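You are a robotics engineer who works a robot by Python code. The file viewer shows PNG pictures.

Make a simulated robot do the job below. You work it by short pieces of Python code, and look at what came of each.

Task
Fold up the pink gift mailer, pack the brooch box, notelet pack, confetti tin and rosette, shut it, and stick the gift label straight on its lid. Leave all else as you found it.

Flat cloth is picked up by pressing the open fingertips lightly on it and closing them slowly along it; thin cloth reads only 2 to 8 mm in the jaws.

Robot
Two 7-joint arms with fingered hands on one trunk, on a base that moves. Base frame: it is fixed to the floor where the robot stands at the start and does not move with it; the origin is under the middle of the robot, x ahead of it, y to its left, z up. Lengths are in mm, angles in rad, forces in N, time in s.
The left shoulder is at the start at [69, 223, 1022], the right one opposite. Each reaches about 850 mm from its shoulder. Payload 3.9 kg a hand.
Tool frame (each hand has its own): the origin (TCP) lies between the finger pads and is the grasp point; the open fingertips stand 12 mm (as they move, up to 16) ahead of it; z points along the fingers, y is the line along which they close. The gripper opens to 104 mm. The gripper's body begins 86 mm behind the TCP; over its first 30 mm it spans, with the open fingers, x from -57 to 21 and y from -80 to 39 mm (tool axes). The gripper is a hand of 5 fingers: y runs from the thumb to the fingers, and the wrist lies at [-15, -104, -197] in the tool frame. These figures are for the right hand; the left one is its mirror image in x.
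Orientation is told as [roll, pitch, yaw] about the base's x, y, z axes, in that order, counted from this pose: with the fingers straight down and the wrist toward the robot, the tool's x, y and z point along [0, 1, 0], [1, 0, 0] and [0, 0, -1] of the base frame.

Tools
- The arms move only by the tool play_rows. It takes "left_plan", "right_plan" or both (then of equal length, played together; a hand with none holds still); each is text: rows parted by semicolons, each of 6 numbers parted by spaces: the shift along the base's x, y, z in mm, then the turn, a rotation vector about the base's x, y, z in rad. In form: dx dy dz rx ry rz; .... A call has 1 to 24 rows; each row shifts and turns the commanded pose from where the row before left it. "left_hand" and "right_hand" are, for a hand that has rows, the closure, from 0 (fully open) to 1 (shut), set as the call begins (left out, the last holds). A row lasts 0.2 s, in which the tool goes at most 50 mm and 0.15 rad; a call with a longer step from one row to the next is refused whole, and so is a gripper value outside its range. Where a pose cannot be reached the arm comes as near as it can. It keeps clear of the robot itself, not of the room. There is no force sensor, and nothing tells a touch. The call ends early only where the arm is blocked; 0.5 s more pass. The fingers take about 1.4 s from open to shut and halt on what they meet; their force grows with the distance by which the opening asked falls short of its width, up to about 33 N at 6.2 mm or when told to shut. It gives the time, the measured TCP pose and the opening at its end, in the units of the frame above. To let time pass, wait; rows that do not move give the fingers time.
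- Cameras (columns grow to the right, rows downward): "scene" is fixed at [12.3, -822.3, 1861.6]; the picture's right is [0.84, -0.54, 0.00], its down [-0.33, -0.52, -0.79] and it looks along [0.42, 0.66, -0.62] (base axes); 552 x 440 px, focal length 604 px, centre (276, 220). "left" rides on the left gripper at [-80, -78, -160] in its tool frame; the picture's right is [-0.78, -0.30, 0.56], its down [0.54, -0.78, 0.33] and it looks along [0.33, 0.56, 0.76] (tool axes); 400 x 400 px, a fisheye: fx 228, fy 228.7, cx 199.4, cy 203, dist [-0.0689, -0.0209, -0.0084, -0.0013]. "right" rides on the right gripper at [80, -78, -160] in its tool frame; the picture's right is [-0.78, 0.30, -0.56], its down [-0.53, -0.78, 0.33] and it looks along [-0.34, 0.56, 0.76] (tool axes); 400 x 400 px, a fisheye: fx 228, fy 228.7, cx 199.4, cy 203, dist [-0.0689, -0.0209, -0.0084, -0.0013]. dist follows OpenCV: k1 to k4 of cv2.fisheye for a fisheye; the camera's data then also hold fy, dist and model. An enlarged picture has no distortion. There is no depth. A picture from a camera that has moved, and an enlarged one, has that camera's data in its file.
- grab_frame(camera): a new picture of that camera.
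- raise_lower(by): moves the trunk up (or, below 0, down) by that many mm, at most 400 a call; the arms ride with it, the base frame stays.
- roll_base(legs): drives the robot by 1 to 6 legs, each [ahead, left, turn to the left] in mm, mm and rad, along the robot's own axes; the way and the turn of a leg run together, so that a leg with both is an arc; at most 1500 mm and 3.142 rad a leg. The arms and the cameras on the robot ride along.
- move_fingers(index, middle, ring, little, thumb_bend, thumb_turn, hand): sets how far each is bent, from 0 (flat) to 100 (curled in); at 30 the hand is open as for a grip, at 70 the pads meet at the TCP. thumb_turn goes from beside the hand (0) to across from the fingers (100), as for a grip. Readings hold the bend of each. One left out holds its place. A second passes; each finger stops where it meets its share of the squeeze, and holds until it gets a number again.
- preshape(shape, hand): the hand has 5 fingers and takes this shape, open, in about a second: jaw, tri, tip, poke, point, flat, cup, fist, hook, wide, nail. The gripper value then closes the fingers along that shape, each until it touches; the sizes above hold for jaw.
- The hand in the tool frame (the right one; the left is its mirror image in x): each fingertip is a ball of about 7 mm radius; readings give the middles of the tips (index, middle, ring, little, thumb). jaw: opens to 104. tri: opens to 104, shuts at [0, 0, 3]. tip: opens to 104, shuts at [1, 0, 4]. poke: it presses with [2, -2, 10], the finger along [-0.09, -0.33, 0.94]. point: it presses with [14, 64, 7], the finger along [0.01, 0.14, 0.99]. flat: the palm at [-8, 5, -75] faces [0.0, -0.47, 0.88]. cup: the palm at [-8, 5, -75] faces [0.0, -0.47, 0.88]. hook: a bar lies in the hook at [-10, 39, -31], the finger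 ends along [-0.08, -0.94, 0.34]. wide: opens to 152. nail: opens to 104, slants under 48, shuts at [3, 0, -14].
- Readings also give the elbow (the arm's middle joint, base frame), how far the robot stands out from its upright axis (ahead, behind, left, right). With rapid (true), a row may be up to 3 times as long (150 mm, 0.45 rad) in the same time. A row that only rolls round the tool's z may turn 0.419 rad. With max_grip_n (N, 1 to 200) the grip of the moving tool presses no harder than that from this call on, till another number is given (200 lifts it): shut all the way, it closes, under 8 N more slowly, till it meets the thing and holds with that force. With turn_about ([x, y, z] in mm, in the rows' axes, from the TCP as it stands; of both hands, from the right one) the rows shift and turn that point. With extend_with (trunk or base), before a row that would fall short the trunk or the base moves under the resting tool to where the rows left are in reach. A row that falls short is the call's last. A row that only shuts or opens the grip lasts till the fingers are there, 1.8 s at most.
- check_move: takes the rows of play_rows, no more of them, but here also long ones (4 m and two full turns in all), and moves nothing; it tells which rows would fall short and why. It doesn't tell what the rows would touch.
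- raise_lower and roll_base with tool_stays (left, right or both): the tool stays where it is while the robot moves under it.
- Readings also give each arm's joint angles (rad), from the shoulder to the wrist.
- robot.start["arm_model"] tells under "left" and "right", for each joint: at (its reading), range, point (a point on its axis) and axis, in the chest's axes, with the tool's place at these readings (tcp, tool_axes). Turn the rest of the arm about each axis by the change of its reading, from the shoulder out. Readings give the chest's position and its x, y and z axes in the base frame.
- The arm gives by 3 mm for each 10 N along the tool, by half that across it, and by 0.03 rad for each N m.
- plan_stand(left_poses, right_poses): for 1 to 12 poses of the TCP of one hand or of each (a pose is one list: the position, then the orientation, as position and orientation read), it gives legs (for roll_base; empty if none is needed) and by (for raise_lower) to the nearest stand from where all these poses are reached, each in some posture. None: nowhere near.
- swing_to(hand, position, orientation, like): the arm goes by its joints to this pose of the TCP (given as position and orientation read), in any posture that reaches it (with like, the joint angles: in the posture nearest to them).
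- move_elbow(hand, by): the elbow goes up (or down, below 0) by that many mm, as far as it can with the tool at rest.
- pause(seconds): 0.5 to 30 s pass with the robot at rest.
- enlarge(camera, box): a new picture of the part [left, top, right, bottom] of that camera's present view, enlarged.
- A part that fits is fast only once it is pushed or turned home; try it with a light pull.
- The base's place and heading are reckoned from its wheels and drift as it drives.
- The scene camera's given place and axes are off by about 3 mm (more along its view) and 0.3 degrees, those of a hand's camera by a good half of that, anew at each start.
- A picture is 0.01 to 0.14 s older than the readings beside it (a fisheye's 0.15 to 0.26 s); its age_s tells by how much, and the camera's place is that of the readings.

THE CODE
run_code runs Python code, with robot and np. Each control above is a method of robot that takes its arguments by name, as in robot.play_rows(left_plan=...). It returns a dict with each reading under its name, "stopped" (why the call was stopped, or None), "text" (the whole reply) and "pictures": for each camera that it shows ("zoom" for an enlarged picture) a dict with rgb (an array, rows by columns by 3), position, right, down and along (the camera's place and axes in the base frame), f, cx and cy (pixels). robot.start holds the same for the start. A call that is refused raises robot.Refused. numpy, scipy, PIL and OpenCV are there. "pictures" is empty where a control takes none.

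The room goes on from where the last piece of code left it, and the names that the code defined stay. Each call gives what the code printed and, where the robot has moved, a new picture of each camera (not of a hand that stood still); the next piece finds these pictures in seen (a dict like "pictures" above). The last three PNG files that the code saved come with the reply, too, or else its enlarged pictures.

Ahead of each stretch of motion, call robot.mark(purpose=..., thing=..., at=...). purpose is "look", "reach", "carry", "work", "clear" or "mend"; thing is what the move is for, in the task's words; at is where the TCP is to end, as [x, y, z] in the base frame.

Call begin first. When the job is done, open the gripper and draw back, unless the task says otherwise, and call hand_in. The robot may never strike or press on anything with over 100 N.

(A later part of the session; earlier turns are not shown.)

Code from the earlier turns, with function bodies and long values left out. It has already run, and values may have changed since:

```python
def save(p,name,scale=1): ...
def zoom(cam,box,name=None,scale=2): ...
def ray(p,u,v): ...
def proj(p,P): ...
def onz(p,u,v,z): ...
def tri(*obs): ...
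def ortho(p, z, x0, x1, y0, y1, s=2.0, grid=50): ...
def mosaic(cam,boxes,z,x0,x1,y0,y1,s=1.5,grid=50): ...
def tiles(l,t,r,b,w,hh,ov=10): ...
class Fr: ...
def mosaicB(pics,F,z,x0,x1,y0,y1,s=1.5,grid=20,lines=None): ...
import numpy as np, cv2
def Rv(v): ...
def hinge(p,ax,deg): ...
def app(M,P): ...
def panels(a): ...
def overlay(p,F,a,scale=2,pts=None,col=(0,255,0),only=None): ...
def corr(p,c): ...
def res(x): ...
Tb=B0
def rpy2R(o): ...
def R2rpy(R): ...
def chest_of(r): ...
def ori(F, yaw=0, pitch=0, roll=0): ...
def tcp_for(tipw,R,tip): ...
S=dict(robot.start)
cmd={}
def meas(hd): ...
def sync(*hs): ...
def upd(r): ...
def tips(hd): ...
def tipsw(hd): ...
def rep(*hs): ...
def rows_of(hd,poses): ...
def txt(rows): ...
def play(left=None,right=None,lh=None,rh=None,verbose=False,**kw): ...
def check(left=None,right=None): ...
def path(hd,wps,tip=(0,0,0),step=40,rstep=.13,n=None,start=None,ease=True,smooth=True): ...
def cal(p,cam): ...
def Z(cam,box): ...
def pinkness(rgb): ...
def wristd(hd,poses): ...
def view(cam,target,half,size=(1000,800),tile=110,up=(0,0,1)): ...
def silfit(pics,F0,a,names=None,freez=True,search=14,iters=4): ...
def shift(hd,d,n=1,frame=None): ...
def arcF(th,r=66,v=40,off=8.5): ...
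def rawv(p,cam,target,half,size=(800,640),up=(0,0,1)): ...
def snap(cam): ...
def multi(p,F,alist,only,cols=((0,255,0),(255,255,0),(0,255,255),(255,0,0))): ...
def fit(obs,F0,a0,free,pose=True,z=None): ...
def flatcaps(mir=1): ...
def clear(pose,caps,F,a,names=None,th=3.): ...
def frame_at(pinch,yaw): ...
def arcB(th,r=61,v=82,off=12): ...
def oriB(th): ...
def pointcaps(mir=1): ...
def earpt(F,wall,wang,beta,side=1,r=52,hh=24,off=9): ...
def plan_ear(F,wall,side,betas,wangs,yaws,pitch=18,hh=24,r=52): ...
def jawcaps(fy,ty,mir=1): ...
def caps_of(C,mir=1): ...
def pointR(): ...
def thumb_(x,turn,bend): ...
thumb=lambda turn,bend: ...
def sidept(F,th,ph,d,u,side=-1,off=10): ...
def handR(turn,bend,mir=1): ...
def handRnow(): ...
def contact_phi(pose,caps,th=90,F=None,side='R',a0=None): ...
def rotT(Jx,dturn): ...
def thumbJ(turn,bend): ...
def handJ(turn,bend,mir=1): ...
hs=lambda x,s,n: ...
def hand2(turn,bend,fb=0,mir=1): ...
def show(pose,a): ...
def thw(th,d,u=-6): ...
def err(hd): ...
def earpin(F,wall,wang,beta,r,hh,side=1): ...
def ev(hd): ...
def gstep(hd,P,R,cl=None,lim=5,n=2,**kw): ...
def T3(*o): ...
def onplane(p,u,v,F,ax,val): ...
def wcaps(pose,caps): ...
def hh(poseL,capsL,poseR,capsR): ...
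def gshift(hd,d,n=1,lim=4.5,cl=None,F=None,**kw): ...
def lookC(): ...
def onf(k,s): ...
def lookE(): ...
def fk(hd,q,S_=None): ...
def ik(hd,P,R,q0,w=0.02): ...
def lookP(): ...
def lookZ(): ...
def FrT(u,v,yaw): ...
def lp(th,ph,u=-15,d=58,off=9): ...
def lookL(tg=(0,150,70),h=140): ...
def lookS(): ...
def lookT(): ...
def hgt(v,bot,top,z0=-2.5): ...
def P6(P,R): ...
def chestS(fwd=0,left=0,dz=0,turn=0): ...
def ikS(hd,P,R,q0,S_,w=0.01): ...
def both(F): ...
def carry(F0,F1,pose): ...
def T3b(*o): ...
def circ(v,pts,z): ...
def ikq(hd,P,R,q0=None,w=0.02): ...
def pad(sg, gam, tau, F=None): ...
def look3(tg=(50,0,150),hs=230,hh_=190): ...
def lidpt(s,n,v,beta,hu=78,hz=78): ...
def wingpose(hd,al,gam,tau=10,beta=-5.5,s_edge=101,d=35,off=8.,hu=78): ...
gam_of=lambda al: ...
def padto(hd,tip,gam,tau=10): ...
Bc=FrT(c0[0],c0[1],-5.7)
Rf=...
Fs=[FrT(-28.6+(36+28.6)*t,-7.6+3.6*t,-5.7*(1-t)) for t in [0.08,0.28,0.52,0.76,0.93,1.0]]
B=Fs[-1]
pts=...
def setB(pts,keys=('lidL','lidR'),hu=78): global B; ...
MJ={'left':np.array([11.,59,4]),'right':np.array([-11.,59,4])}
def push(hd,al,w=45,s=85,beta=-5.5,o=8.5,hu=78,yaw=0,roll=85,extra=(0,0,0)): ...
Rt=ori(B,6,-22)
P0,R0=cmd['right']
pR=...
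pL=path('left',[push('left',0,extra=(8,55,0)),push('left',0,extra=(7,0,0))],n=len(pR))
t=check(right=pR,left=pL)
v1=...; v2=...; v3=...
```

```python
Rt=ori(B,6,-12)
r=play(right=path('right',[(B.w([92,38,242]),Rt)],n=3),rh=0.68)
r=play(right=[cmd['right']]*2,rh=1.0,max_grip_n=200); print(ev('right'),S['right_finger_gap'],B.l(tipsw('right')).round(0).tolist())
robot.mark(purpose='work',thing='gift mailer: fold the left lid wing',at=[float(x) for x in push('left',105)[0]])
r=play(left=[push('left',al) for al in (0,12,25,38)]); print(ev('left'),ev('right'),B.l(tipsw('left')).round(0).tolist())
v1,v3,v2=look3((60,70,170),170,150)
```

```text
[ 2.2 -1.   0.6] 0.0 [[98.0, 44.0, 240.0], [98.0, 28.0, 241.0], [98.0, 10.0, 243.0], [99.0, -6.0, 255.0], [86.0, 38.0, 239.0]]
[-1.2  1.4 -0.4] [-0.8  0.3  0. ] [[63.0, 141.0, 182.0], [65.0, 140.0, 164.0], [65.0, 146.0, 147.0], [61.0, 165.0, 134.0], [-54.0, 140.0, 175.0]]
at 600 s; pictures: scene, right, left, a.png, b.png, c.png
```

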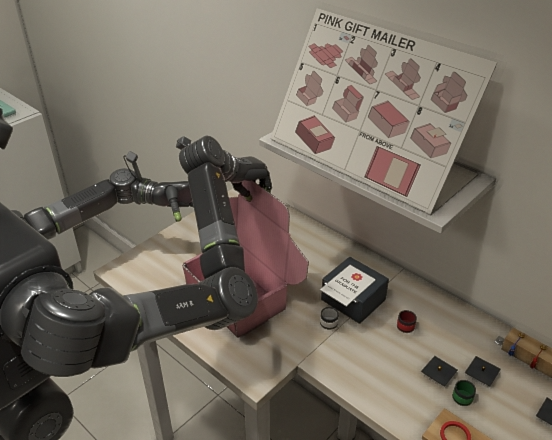

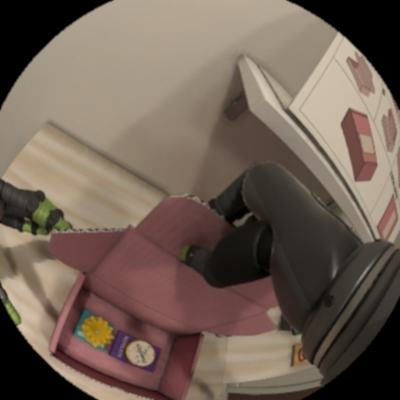

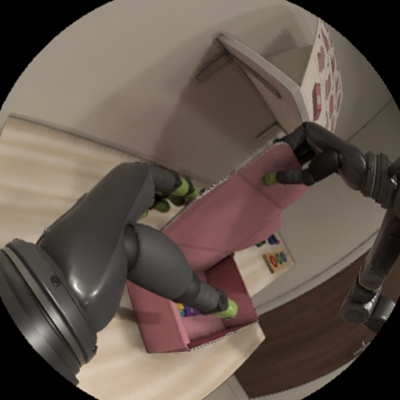

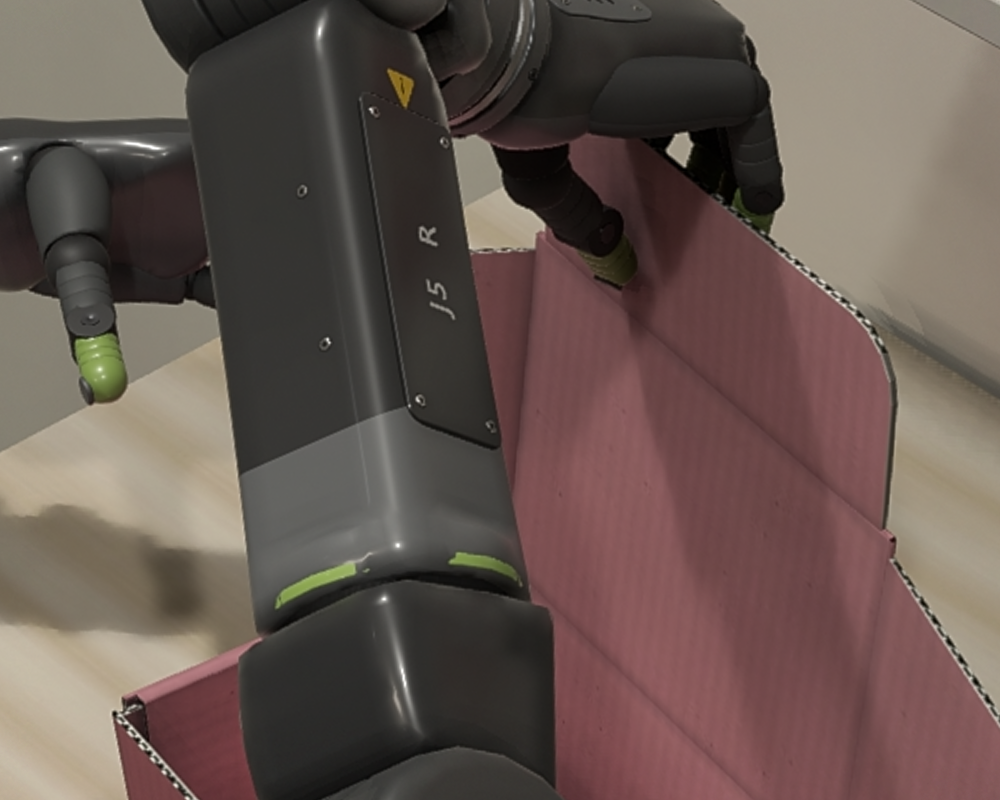

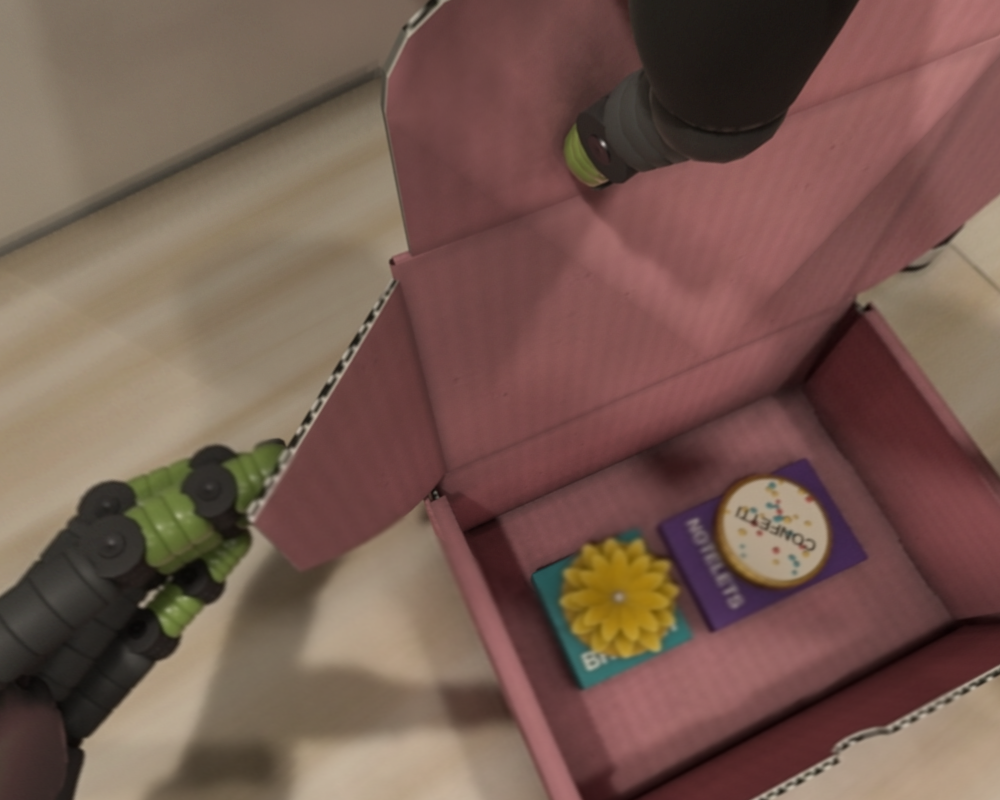

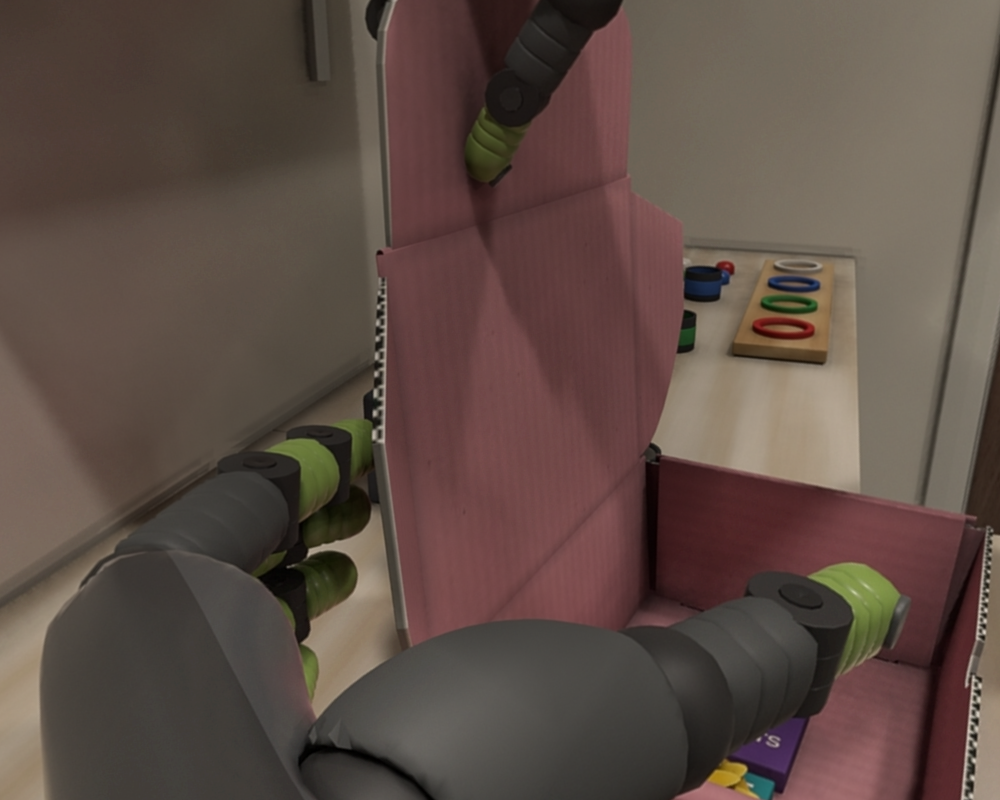

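```python
r=play(left=[push('left',al) for al in (50,64,78,90,100,108)]); print(ev('left'),ev('right'),B.l(tipsw('left')).round(0).tolist())
v1,v3,v2=look3((50,50,160),170,150)
```

```text
[-0.6  0.9  0.4] [ 0.5 -0.4  1.5] [[30.0, 91.0, 184.0], [41.0, 93.0, 167.0], [42.0, 99.0, 150.0], [36.0, 118.0, 138.0], [-78.0, 94.0, 178.0]]
at 602 s; pictures: scene, left, a.png, b.png, c.png
```

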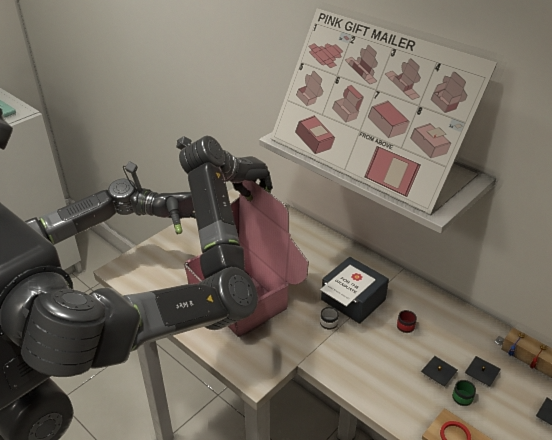

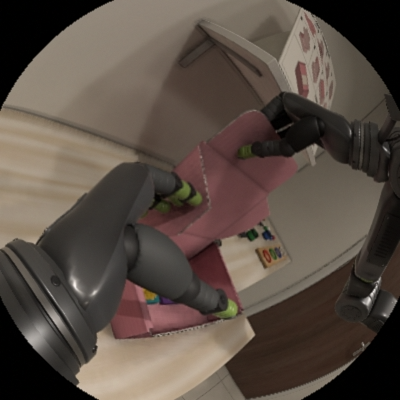

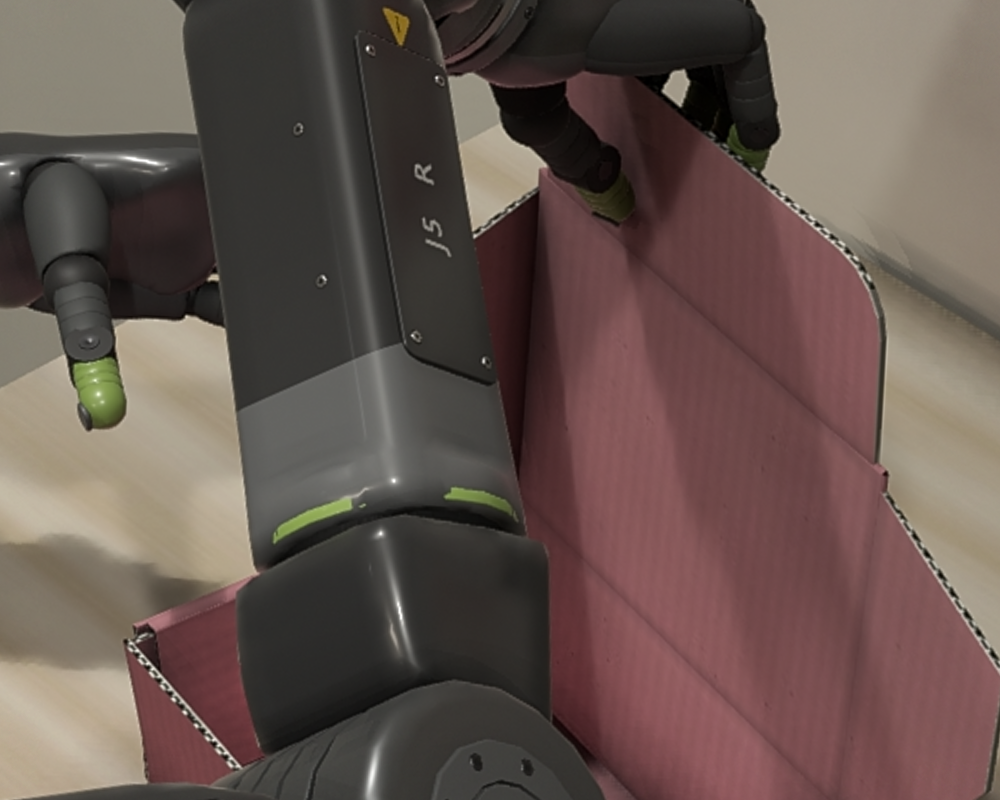

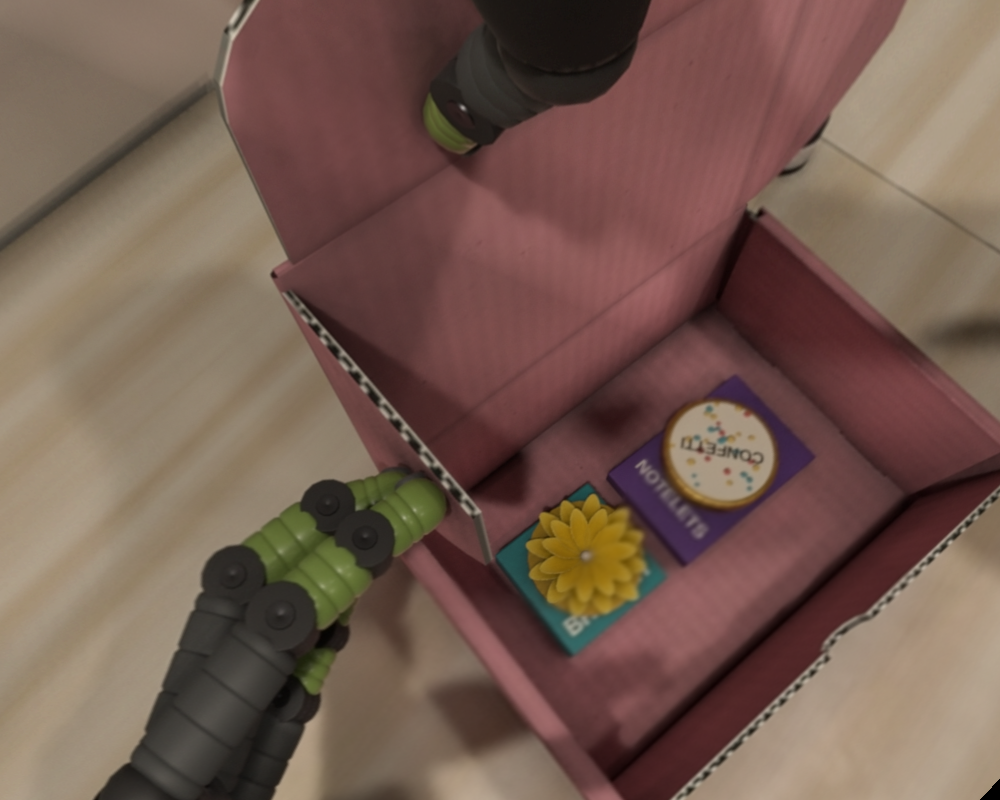

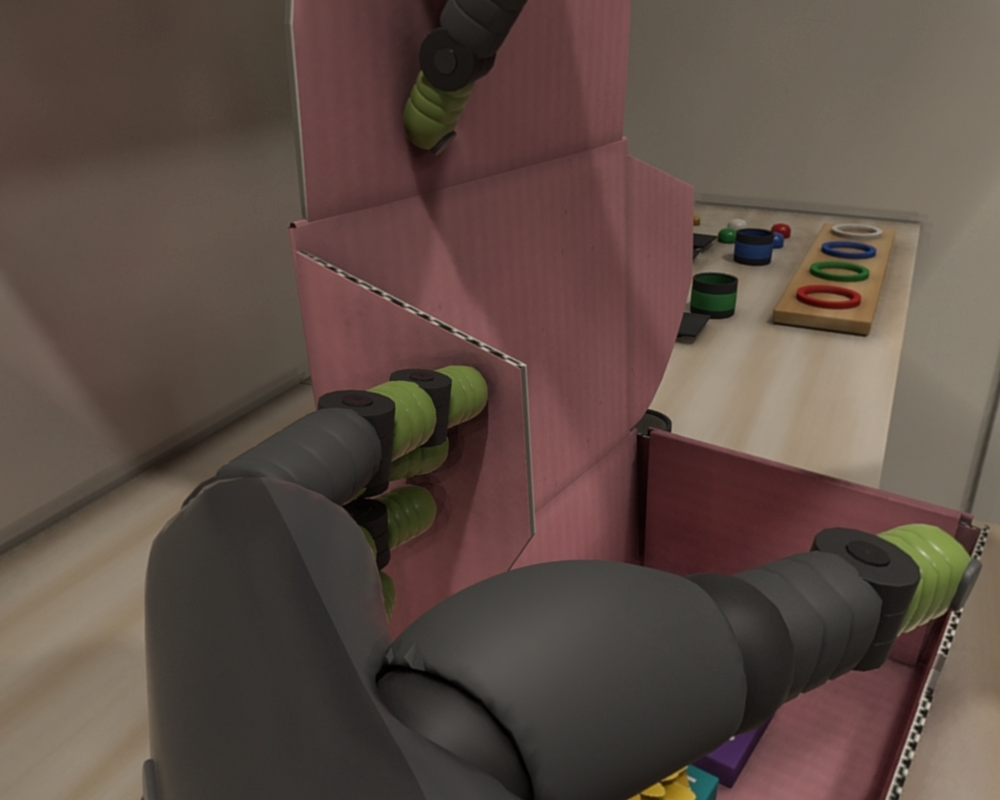

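```python
pts=dict(Lw=T3((v3,478,512),(v2,524,364)),lidR=T3((v1,884,468),(v2,625,138)),lidL=T3((v1,541,170),(v3,273,272),(v2,291,226)),fL=T3((v1,124,641),(v1,124,641)) if False else (onplane(v1,124,641,B,2,77.5),0),bR=T3((v3,750,206),(v2,638,432)),Rw=T3((v1,1000,672),(v2,693,187)))
for k,v in pts.items(): print(k,v)
RtL=ori(B,-6,-12); RtL2=ori(B,-6,-22)
P0,R0=cmd['right']
pR=path('right',[(B.w([93,38,300]),ori(B,6,-22)),(B.w([70,-20,322]),ori(B,4,-20,10)),(B.w([40,-170,275]),ori(B,0,-8,55)),push('right',0,extra=(6,65,15)),push('right',0,extra=(7,0,0))],step=46,rstep=0.145)
P0,R0=cmd['left']
pL=path('left',[push('left',55,extra=(0,25,0)),(B.w([-25,190,225]),ori(B,0,-5,-60)),(B.w([10,110,300]),ori(B,-4,-18,-22)),(B.w([55,10,322]),RtL2),(B.w([85,-28,318]),RtL2),(B.w([94,-30,300]),RtL2)],n=len(pR)+3)
pRx=pR+[pR[-1]]*(len(pL)-len(pR))
cLo=jawcaps(59,-60,1); cRo=jawcaps(45,-45,-1)
print(len(pR),len(pL)); print([hh(a_,cLo,b_,cRo)[0] for a_,b_ in zip(pL,pRx)])
print(wristd('right',pR),wristd('left',pL))
for P,R in pR: print(Tb.l(P).round(0),Tb.l(P+R@np.array([-15,-104,-197])).round(0),Tb.l(P+R@np.array([80,-78,-160])).round(0))
t=check(left=pL,right=pRx)
```

```text
Lw (array([ 20.7,  79.4, 187.9]), array([0.5, 0.5]))
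lidR (array([  96.8, -103.1,  216.8]), array([1.8, 1.8]))
lidL (array([ 90.7,  88.7, 215.8]), array([1.5, 1.6, 1.4]))
fL (array([-77.4,  91. ,  77.5]), 0)
bR (array([  88. , -122.8,   70. ]), array([1.3, 1.3]))
Rw (array([  94.2, -171.4,  185.8]), array([1.6, 1.6]))
16 19
[89.6, 135.3, 185.1, 220.9, 247.2, 271.0, 291.2, 304.7, 311.4, 309.8, 307.6, 306.2, 303.9, 291.6, 238.1, 193.7, 171.4, 155.7, 144.3]
[490, 475, 438, 405, 382, 365, 355, 352, 356, 367, 387, 413, 443, 468, 466, 464] [516, 535, 533, 515, 493, 472, 455, 440, 425, 413, 403, 397, 394, 399, 410, 427, 451, 477, 483]
[131.  -0. 269.] [-23.  -1. 431.] [ 21.  91. 402.]
[131.  -1. 303.] [-40.  -0. 447.] [  8.  91. 423.]
[109. -33. 320.] [-61. -46. 465.] [-12.  47. 451.]
[ 91. -66. 323.] [-78. -95. 466.] [-28.  -2. 463.]
[ 78. -94. 319.] [ -89. -142.  460.] [-41. -49. 468.]
[  66. -120.  313.] [ -99. -187.  447.] [-51. -95. 467.]
[  56. -144.  305.] [-108. -229.  430.] [ -60. -140.  462.]
[  47. -165.  295.] [-115. -267.  410.] [ -68. -183.  452.]
[  41. -183.  284.] [-119. -301.  386.] [ -73. -222.  438.]
[  37. -197.  272.] [-121. -329.  358.] [ -76. -257.  420.]
[  34. -211.  252.] [-121. -357.  319.] [ -78. -292.  390.]
[  32. -223.  228.] [-119. -381.  273.] [ -79. -324.  352.]
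[  31. -231.  204.] [-115. -399.  227.] [ -78. -351.  313.]
[  31. -234.  188.] [-110. -406.  190.] [ -76. -367.  281.]
[  39. -198.  178.] [-102. -370.  180.] [ -68. -331.  271.]
[  45. -171.  174.] [ -96. -343.  176.] [ -62. -304.  268.]
every row is in reach
left fingertips at the last pose, as now bent (base frame): [[634.0, 104.0, 1097.0], [642.0, 119.0, 1101.0], [643.0, 136.0, 1105.0], [632.0, 152.0, 1122.0], [532.0, 113.0, 1059.0]]
right fingertips at the last pose, as now bent (base frame): [[546.0, -5.0, 962.0], [546.0, -9.0, 946.0], [545.0, -12.0, 928.0], [547.0, -27.0, 916.0], [534.0, -9.0, 957.0]]
at 602 s; pictures: scene
```

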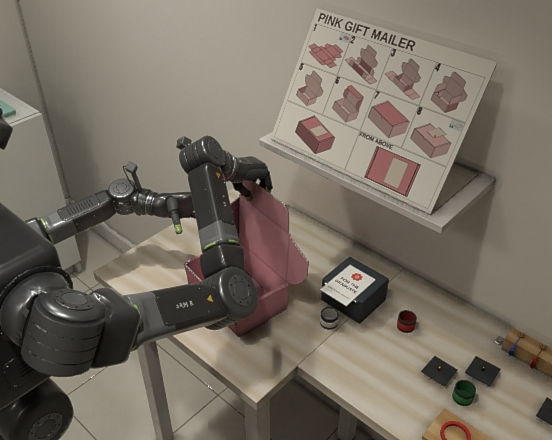

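```python
robot.mark(purpose='reach',thing='gift mailer: right lid wing',at=[float(x) for x in push('right',0)[0]])
r=play(left=path('left',[push('left',75,extra=(0,-4,0)),push('left',55,extra=(-5,28,0))],n=3))
r=play(right=[cmd['right']]*2,rh=0.62); print(S['right_finger_gap'])
pR=path('right',[(B.w([93,38,303]),ori(B,6,-22)),(B.w([70,-20,325]),ori(B,4,-20,10)),(B.w([36,-180,280]),ori(B,0,-8,55)),push('right',0,extra=(8,75,10))],step=46,rstep=0.145)
pL=path('left',[(B.w([-25,190,225]),ori(B,0,-5,-60)),(B.w([5,110,300]),ori(B,-4,-18,-22)),(B.w([45,10,322]),RtL2)],n=len(pR))
print(len(pR),len(pL),min(hh(a_,cLo,b_,cRo)[0] for a_,b_ in zip(pL,pR)))
t=check(left=pL,right=pR)
if 'every row' in t['text'] and S['right_finger_gap']>30:
    r=play(left=pL,right=pR,lh=0.62); rep('left','right')
    v1,v3,v2=look3((60,0,170),220,170)
```

```text
39.0
14 14 131.8
every row is in reach
left fingertips at the last pose, as now bent (base frame): [[588.0, 139.0, 1124.0], [591.0, 156.0, 1123.0], [591.0, 173.0, 1127.0], [580.0, 188.0, 1144.0], [480.0, 149.0, 1081.0]]
right fingertips at the last pose, as now bent (base frame): [[575.0, -79.0, 972.0], [576.0, -80.0, 955.0], [576.0, -86.0, 940.0], [580.0, -99.0, 925.0], [521.0, -84.0, 966.0]]
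left TCP(T) [ 78.4 -16.8 321.4] err [-0.3  1.4 -1.6] rot mrad [-1.2  2.4  2.6] gap 40.7 q [1.23, 0.3, -1.02, 1.8, 0.47, -1.42, 0.88] elbow [-162.4  309.6  330.8]
    tips(T) [[102.0, -30.2, 327.3], [107.7, -14.9, 328.7], [111.5, 1.6, 331.7], [113.1, 16.6, 343.5], [53.7, -9.1, 308.8]] bend [55.0, 55.0, 54.0, 55.0, 54.0, 100.0]
right TCP(T) [  32.5 -246.   185.2] err [ 1.4 -1.7  1.1] rot mrad [-0.7  4.2  0.6] gap 38.8 q [0.15, 0.43, 0.19, 1.58, 1.71, -0.93, 0.28] elbow [-405.1 -357.9  137.1]
    tips(T) [[59.5, -247.7, 191.0], [59.5, -249.3, 173.5], [58.5, -253.5, 158.2], [59.1, -266.9, 142.9], [5.8, -237.4, 185.2]] bend [55.0, 55.0, 55.0, 54.0, 55.0, 100.0]
at 609 s; pictures: scene, right, left, a.png, b.png, c.png
```

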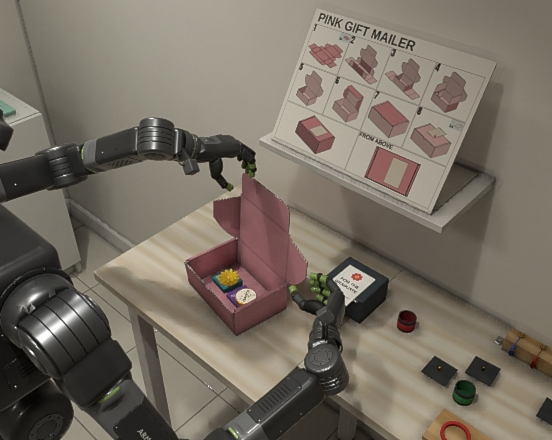

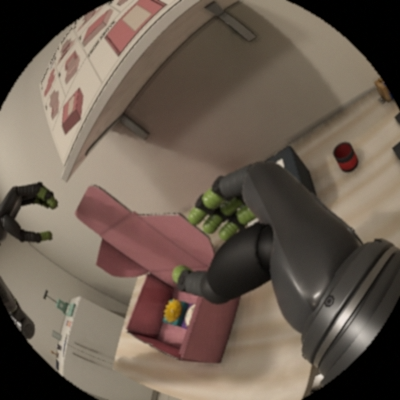

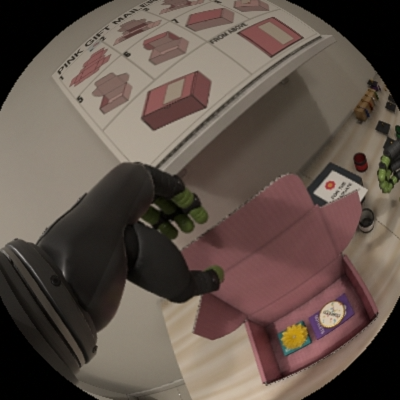

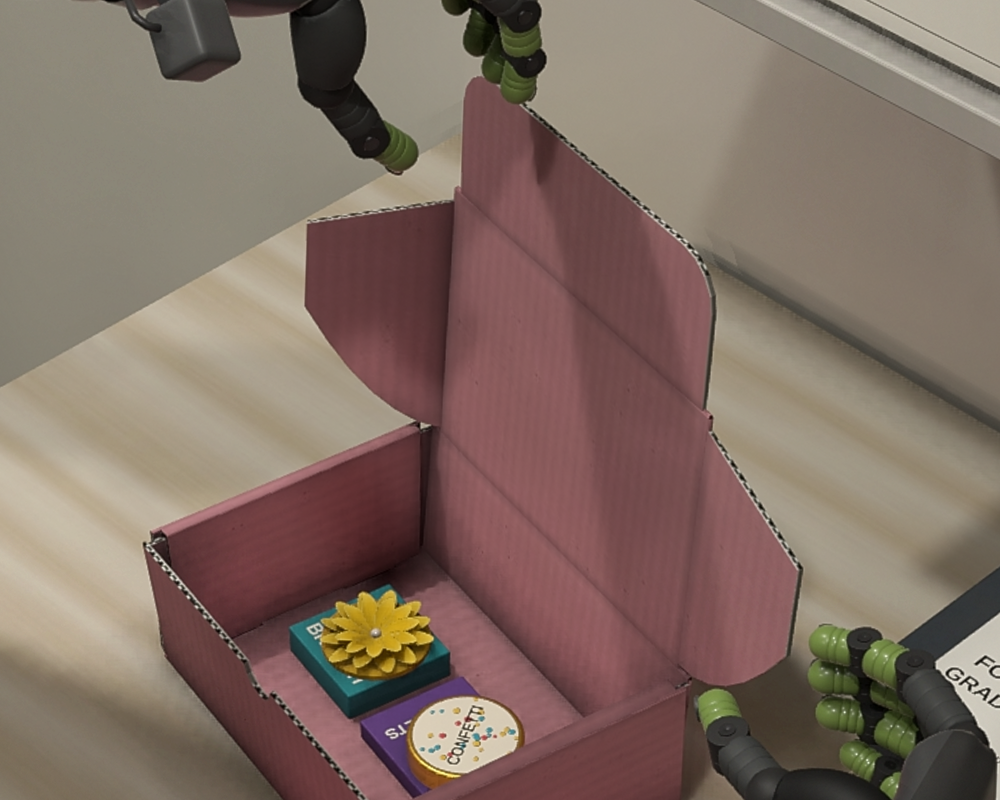

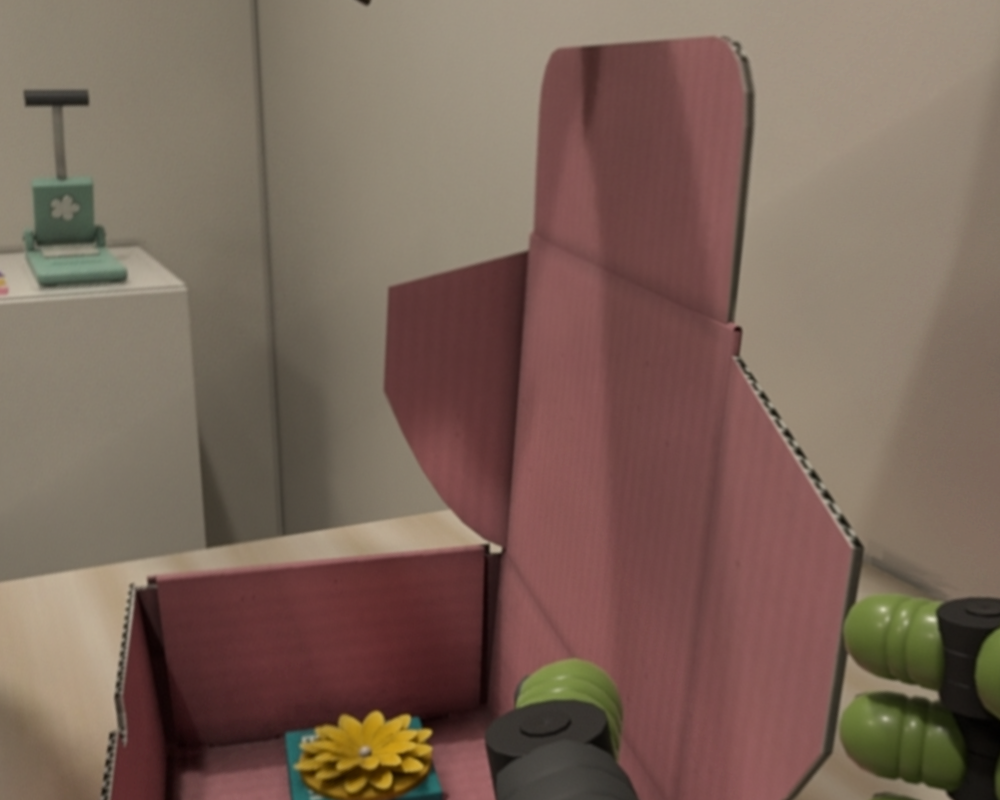

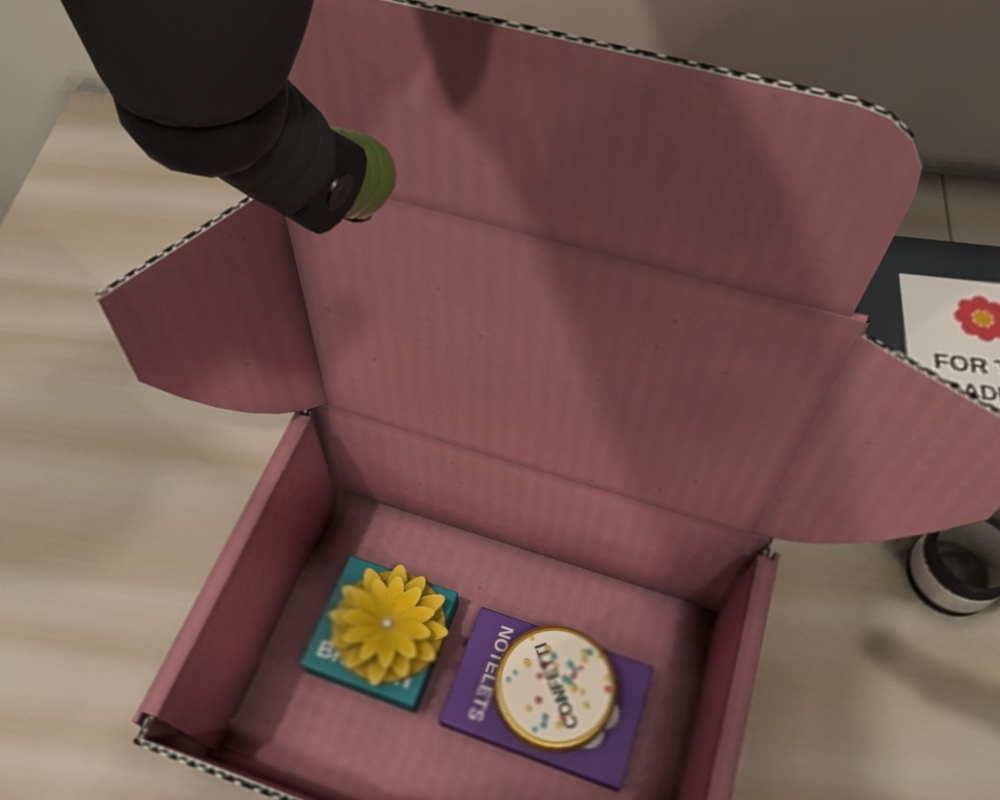

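```python
pts=dict(Lw=T3((v1,308,222),(v3,389,287),(v2,97,296)),Rw=T3((v1,801,568),(v3,857,543)),lidR=T3((v1,710,413),(v3,738,327),(v2,868,316)),lidL=T3((v1,458,186),(v3,532,233)),bL=T3((v1,438,424),(v3,501,547),(v2,318,408)),bR=T3((v1,684,668),(v2,770,541)),fL=T3((v1,144,544),(v3,132,585),(v2,137,740)))
print({k:v[1].max() for k,v in pts.items()}); setB(pts,hu=76.5)
```

```text
{'Lw': np.float64(1.0), 'Rw': np.float64(0.5), 'lidR': np.float64(1.3), 'lidL': np.float64(0.7), 'bL': np.float64(2.3), 'bR': np.float64(1.2), 'fL': np.float64(1.1)}
B [ 38.9 -25.2] -11.4
  Lw [ 37.7 145.4 186. ]
  Rw [  88.5 -164.9  181.9]
  lidR [ 90.1 -98.3 215.5]
  lidL [ 90.1  98.3 214.1]
  bL [ 77.2 100.1  76. ]
  bR [  75.8 -105.8   82.7]
  fL [-79.  104.6  73.1]
at 609 s; pictures: none, as the robot has not moved
```

```python
RtL=ori(B,-5,-12); RtL2=ori(B,-5,-22)
pL=path('left',[(B.w([82,-32,317]),RtL2),(B.w([94,-34,298]),RtL2),(B.w([92,-34,242]),RtL)],n=7)
pR=path('right',[push('right',0,extra=(9,55,3)),push('right',0,extra=(8,25,0)),push('right',0,extra=(7,0,0))],n=7)
print([B.l(P+R@MJ['right']).round(0).tolist() for P,R in pR])
t=check(left=pL,right=pR)
if 'every row' in t['text']:
    r=play(left=pL[:3],right=[pR[0],pR[1],pR[1]],rh=0.0); print(S['right_finger_gap'],B.l(tipsw('right'))[1],B.l(tipsw('left'))[[0,1,4]].round(0).tolist())
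    r=play(left=pL[3:],right=path('right',[push('right',0,extra=(9,25,0)),push('right',0,extra=(7,0,0))],n=4),lh=0.66); print(ev('left'),ev('right'))
    v1,v3,v2=look3((70,-60,200),170,140)
```

```text
[[99.0, -209.0, 169.0], [104.0, -199.0, 165.0], [104.0, -187.0, 163.0], [103.0, -174.0, 162.0], [102.0, -162.0, 162.0], [102.0, -149.0, 162.0], [102.0, -143.0, 162.0]]
every row is in reach
left fingertips at the last pose, as now bent (base frame): [[618.0, 96.0, 1027.0], [619.0, 113.0, 1027.0], [619.0, 130.0, 1031.0], [619.0, 144.0, 1043.0], [565.0, 103.0, 1016.0]]
right fingertips at the last pose, as now bent (base frame): [[578.0, -8.0, 962.0], [578.0, -10.0, 945.0], [578.0, -15.0, 930.0], [582.0, -28.0, 915.0], [523.0, -13.0, 956.0]]
97.9 [ 103.9 -200.2  165.3] [[103.0, -39.0, 323.0], [105.0, -23.0, 325.0], [51.0, -29.0, 305.0]]
[-2.3 -0.3  0.2] [-0.9 -1.7  0.3]
at 629 s; pictures: scene, right, left, a.png, b.png, c.png
```

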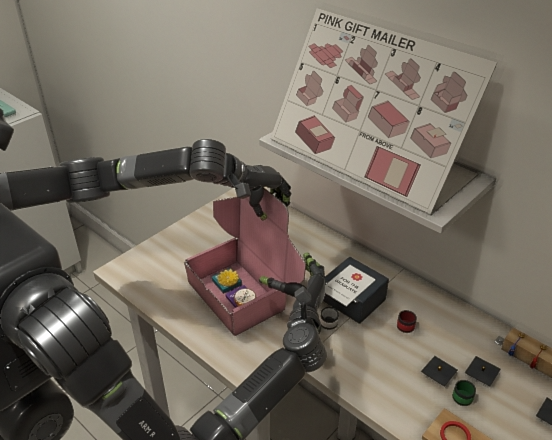

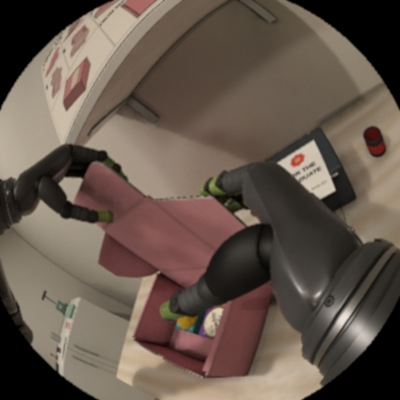

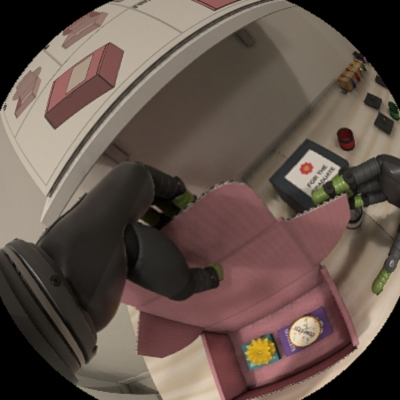

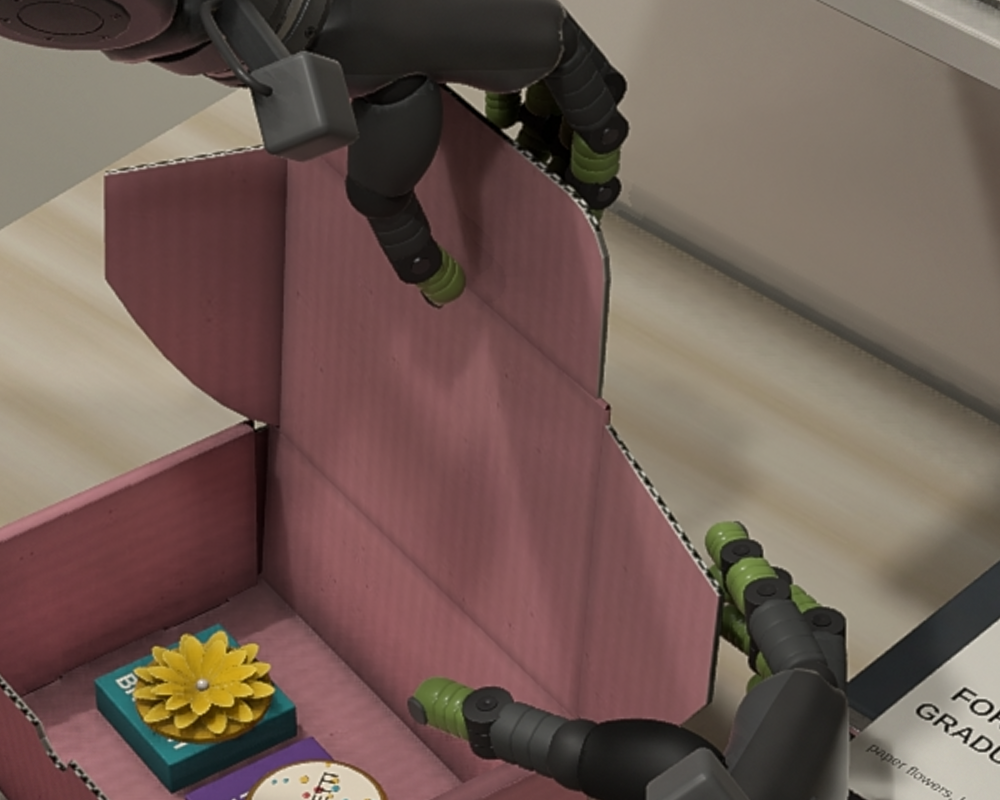

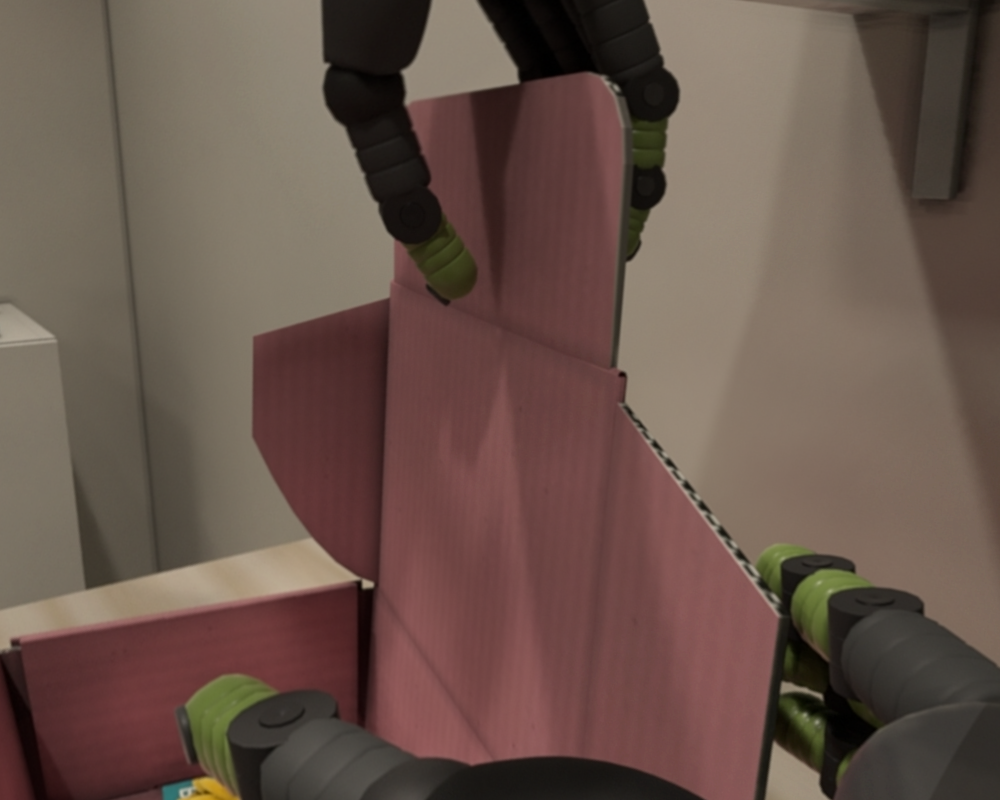

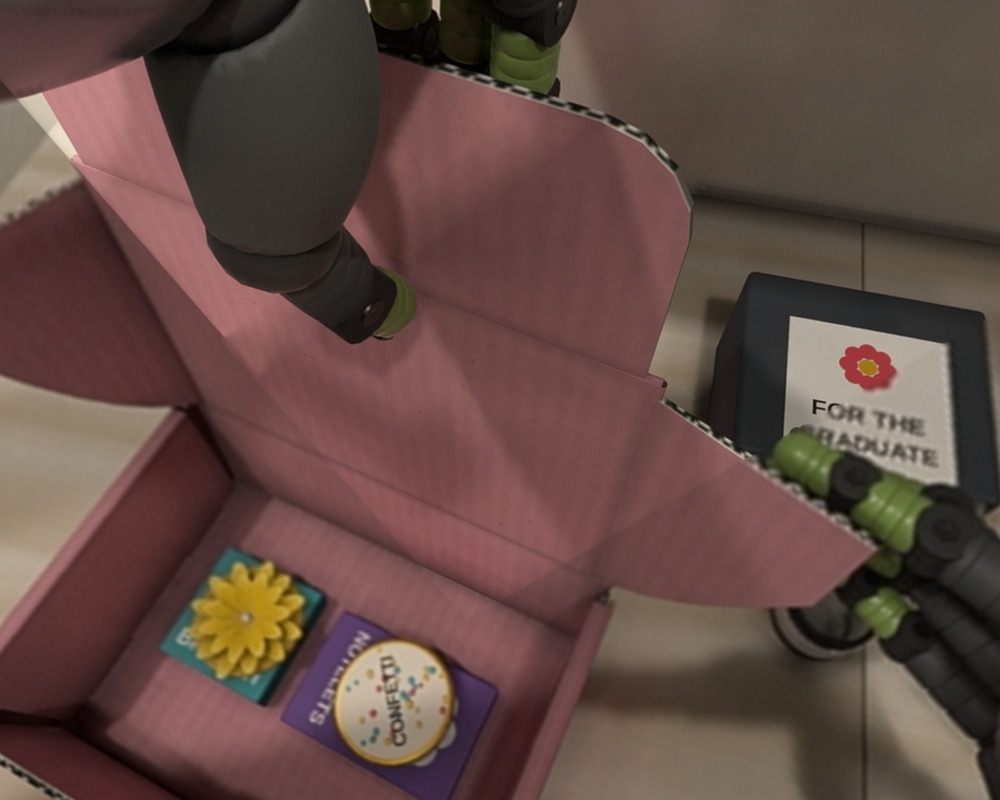

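```python
r=play(left=[cmd['left']]*2,lh=1.0,max_grip_n=200); print(ev('left'),S['left_finger_gap'])
robot.mark(purpose='work',thing='gift mailer: fold the right lid wing',at=[float(x) for x in push('right',108)[0]])
r=play(right=[push('right',al) for al in (0,12,26,40,54,68,82,94,103,108)]); print(ev('left'),ev('right'),B.l(tipsw('right')).round(0).tolist())
v1,v3,v2=look3((50,-30,160),190,150)
```

```text
[-2.1 -0.2  0.1] 0.2
[-1.8 -0.   1.5] [ 2.  -1.8  0.3] [[40.0, -93.0, 184.0], [45.0, -95.0, 167.0], [44.0, -99.0, 152.0], [41.0, -120.0, 137.0], [-75.0, -94.0, 178.0]]
at 637 s; pictures: scene, right, left, a.png, b.png, c.png
```

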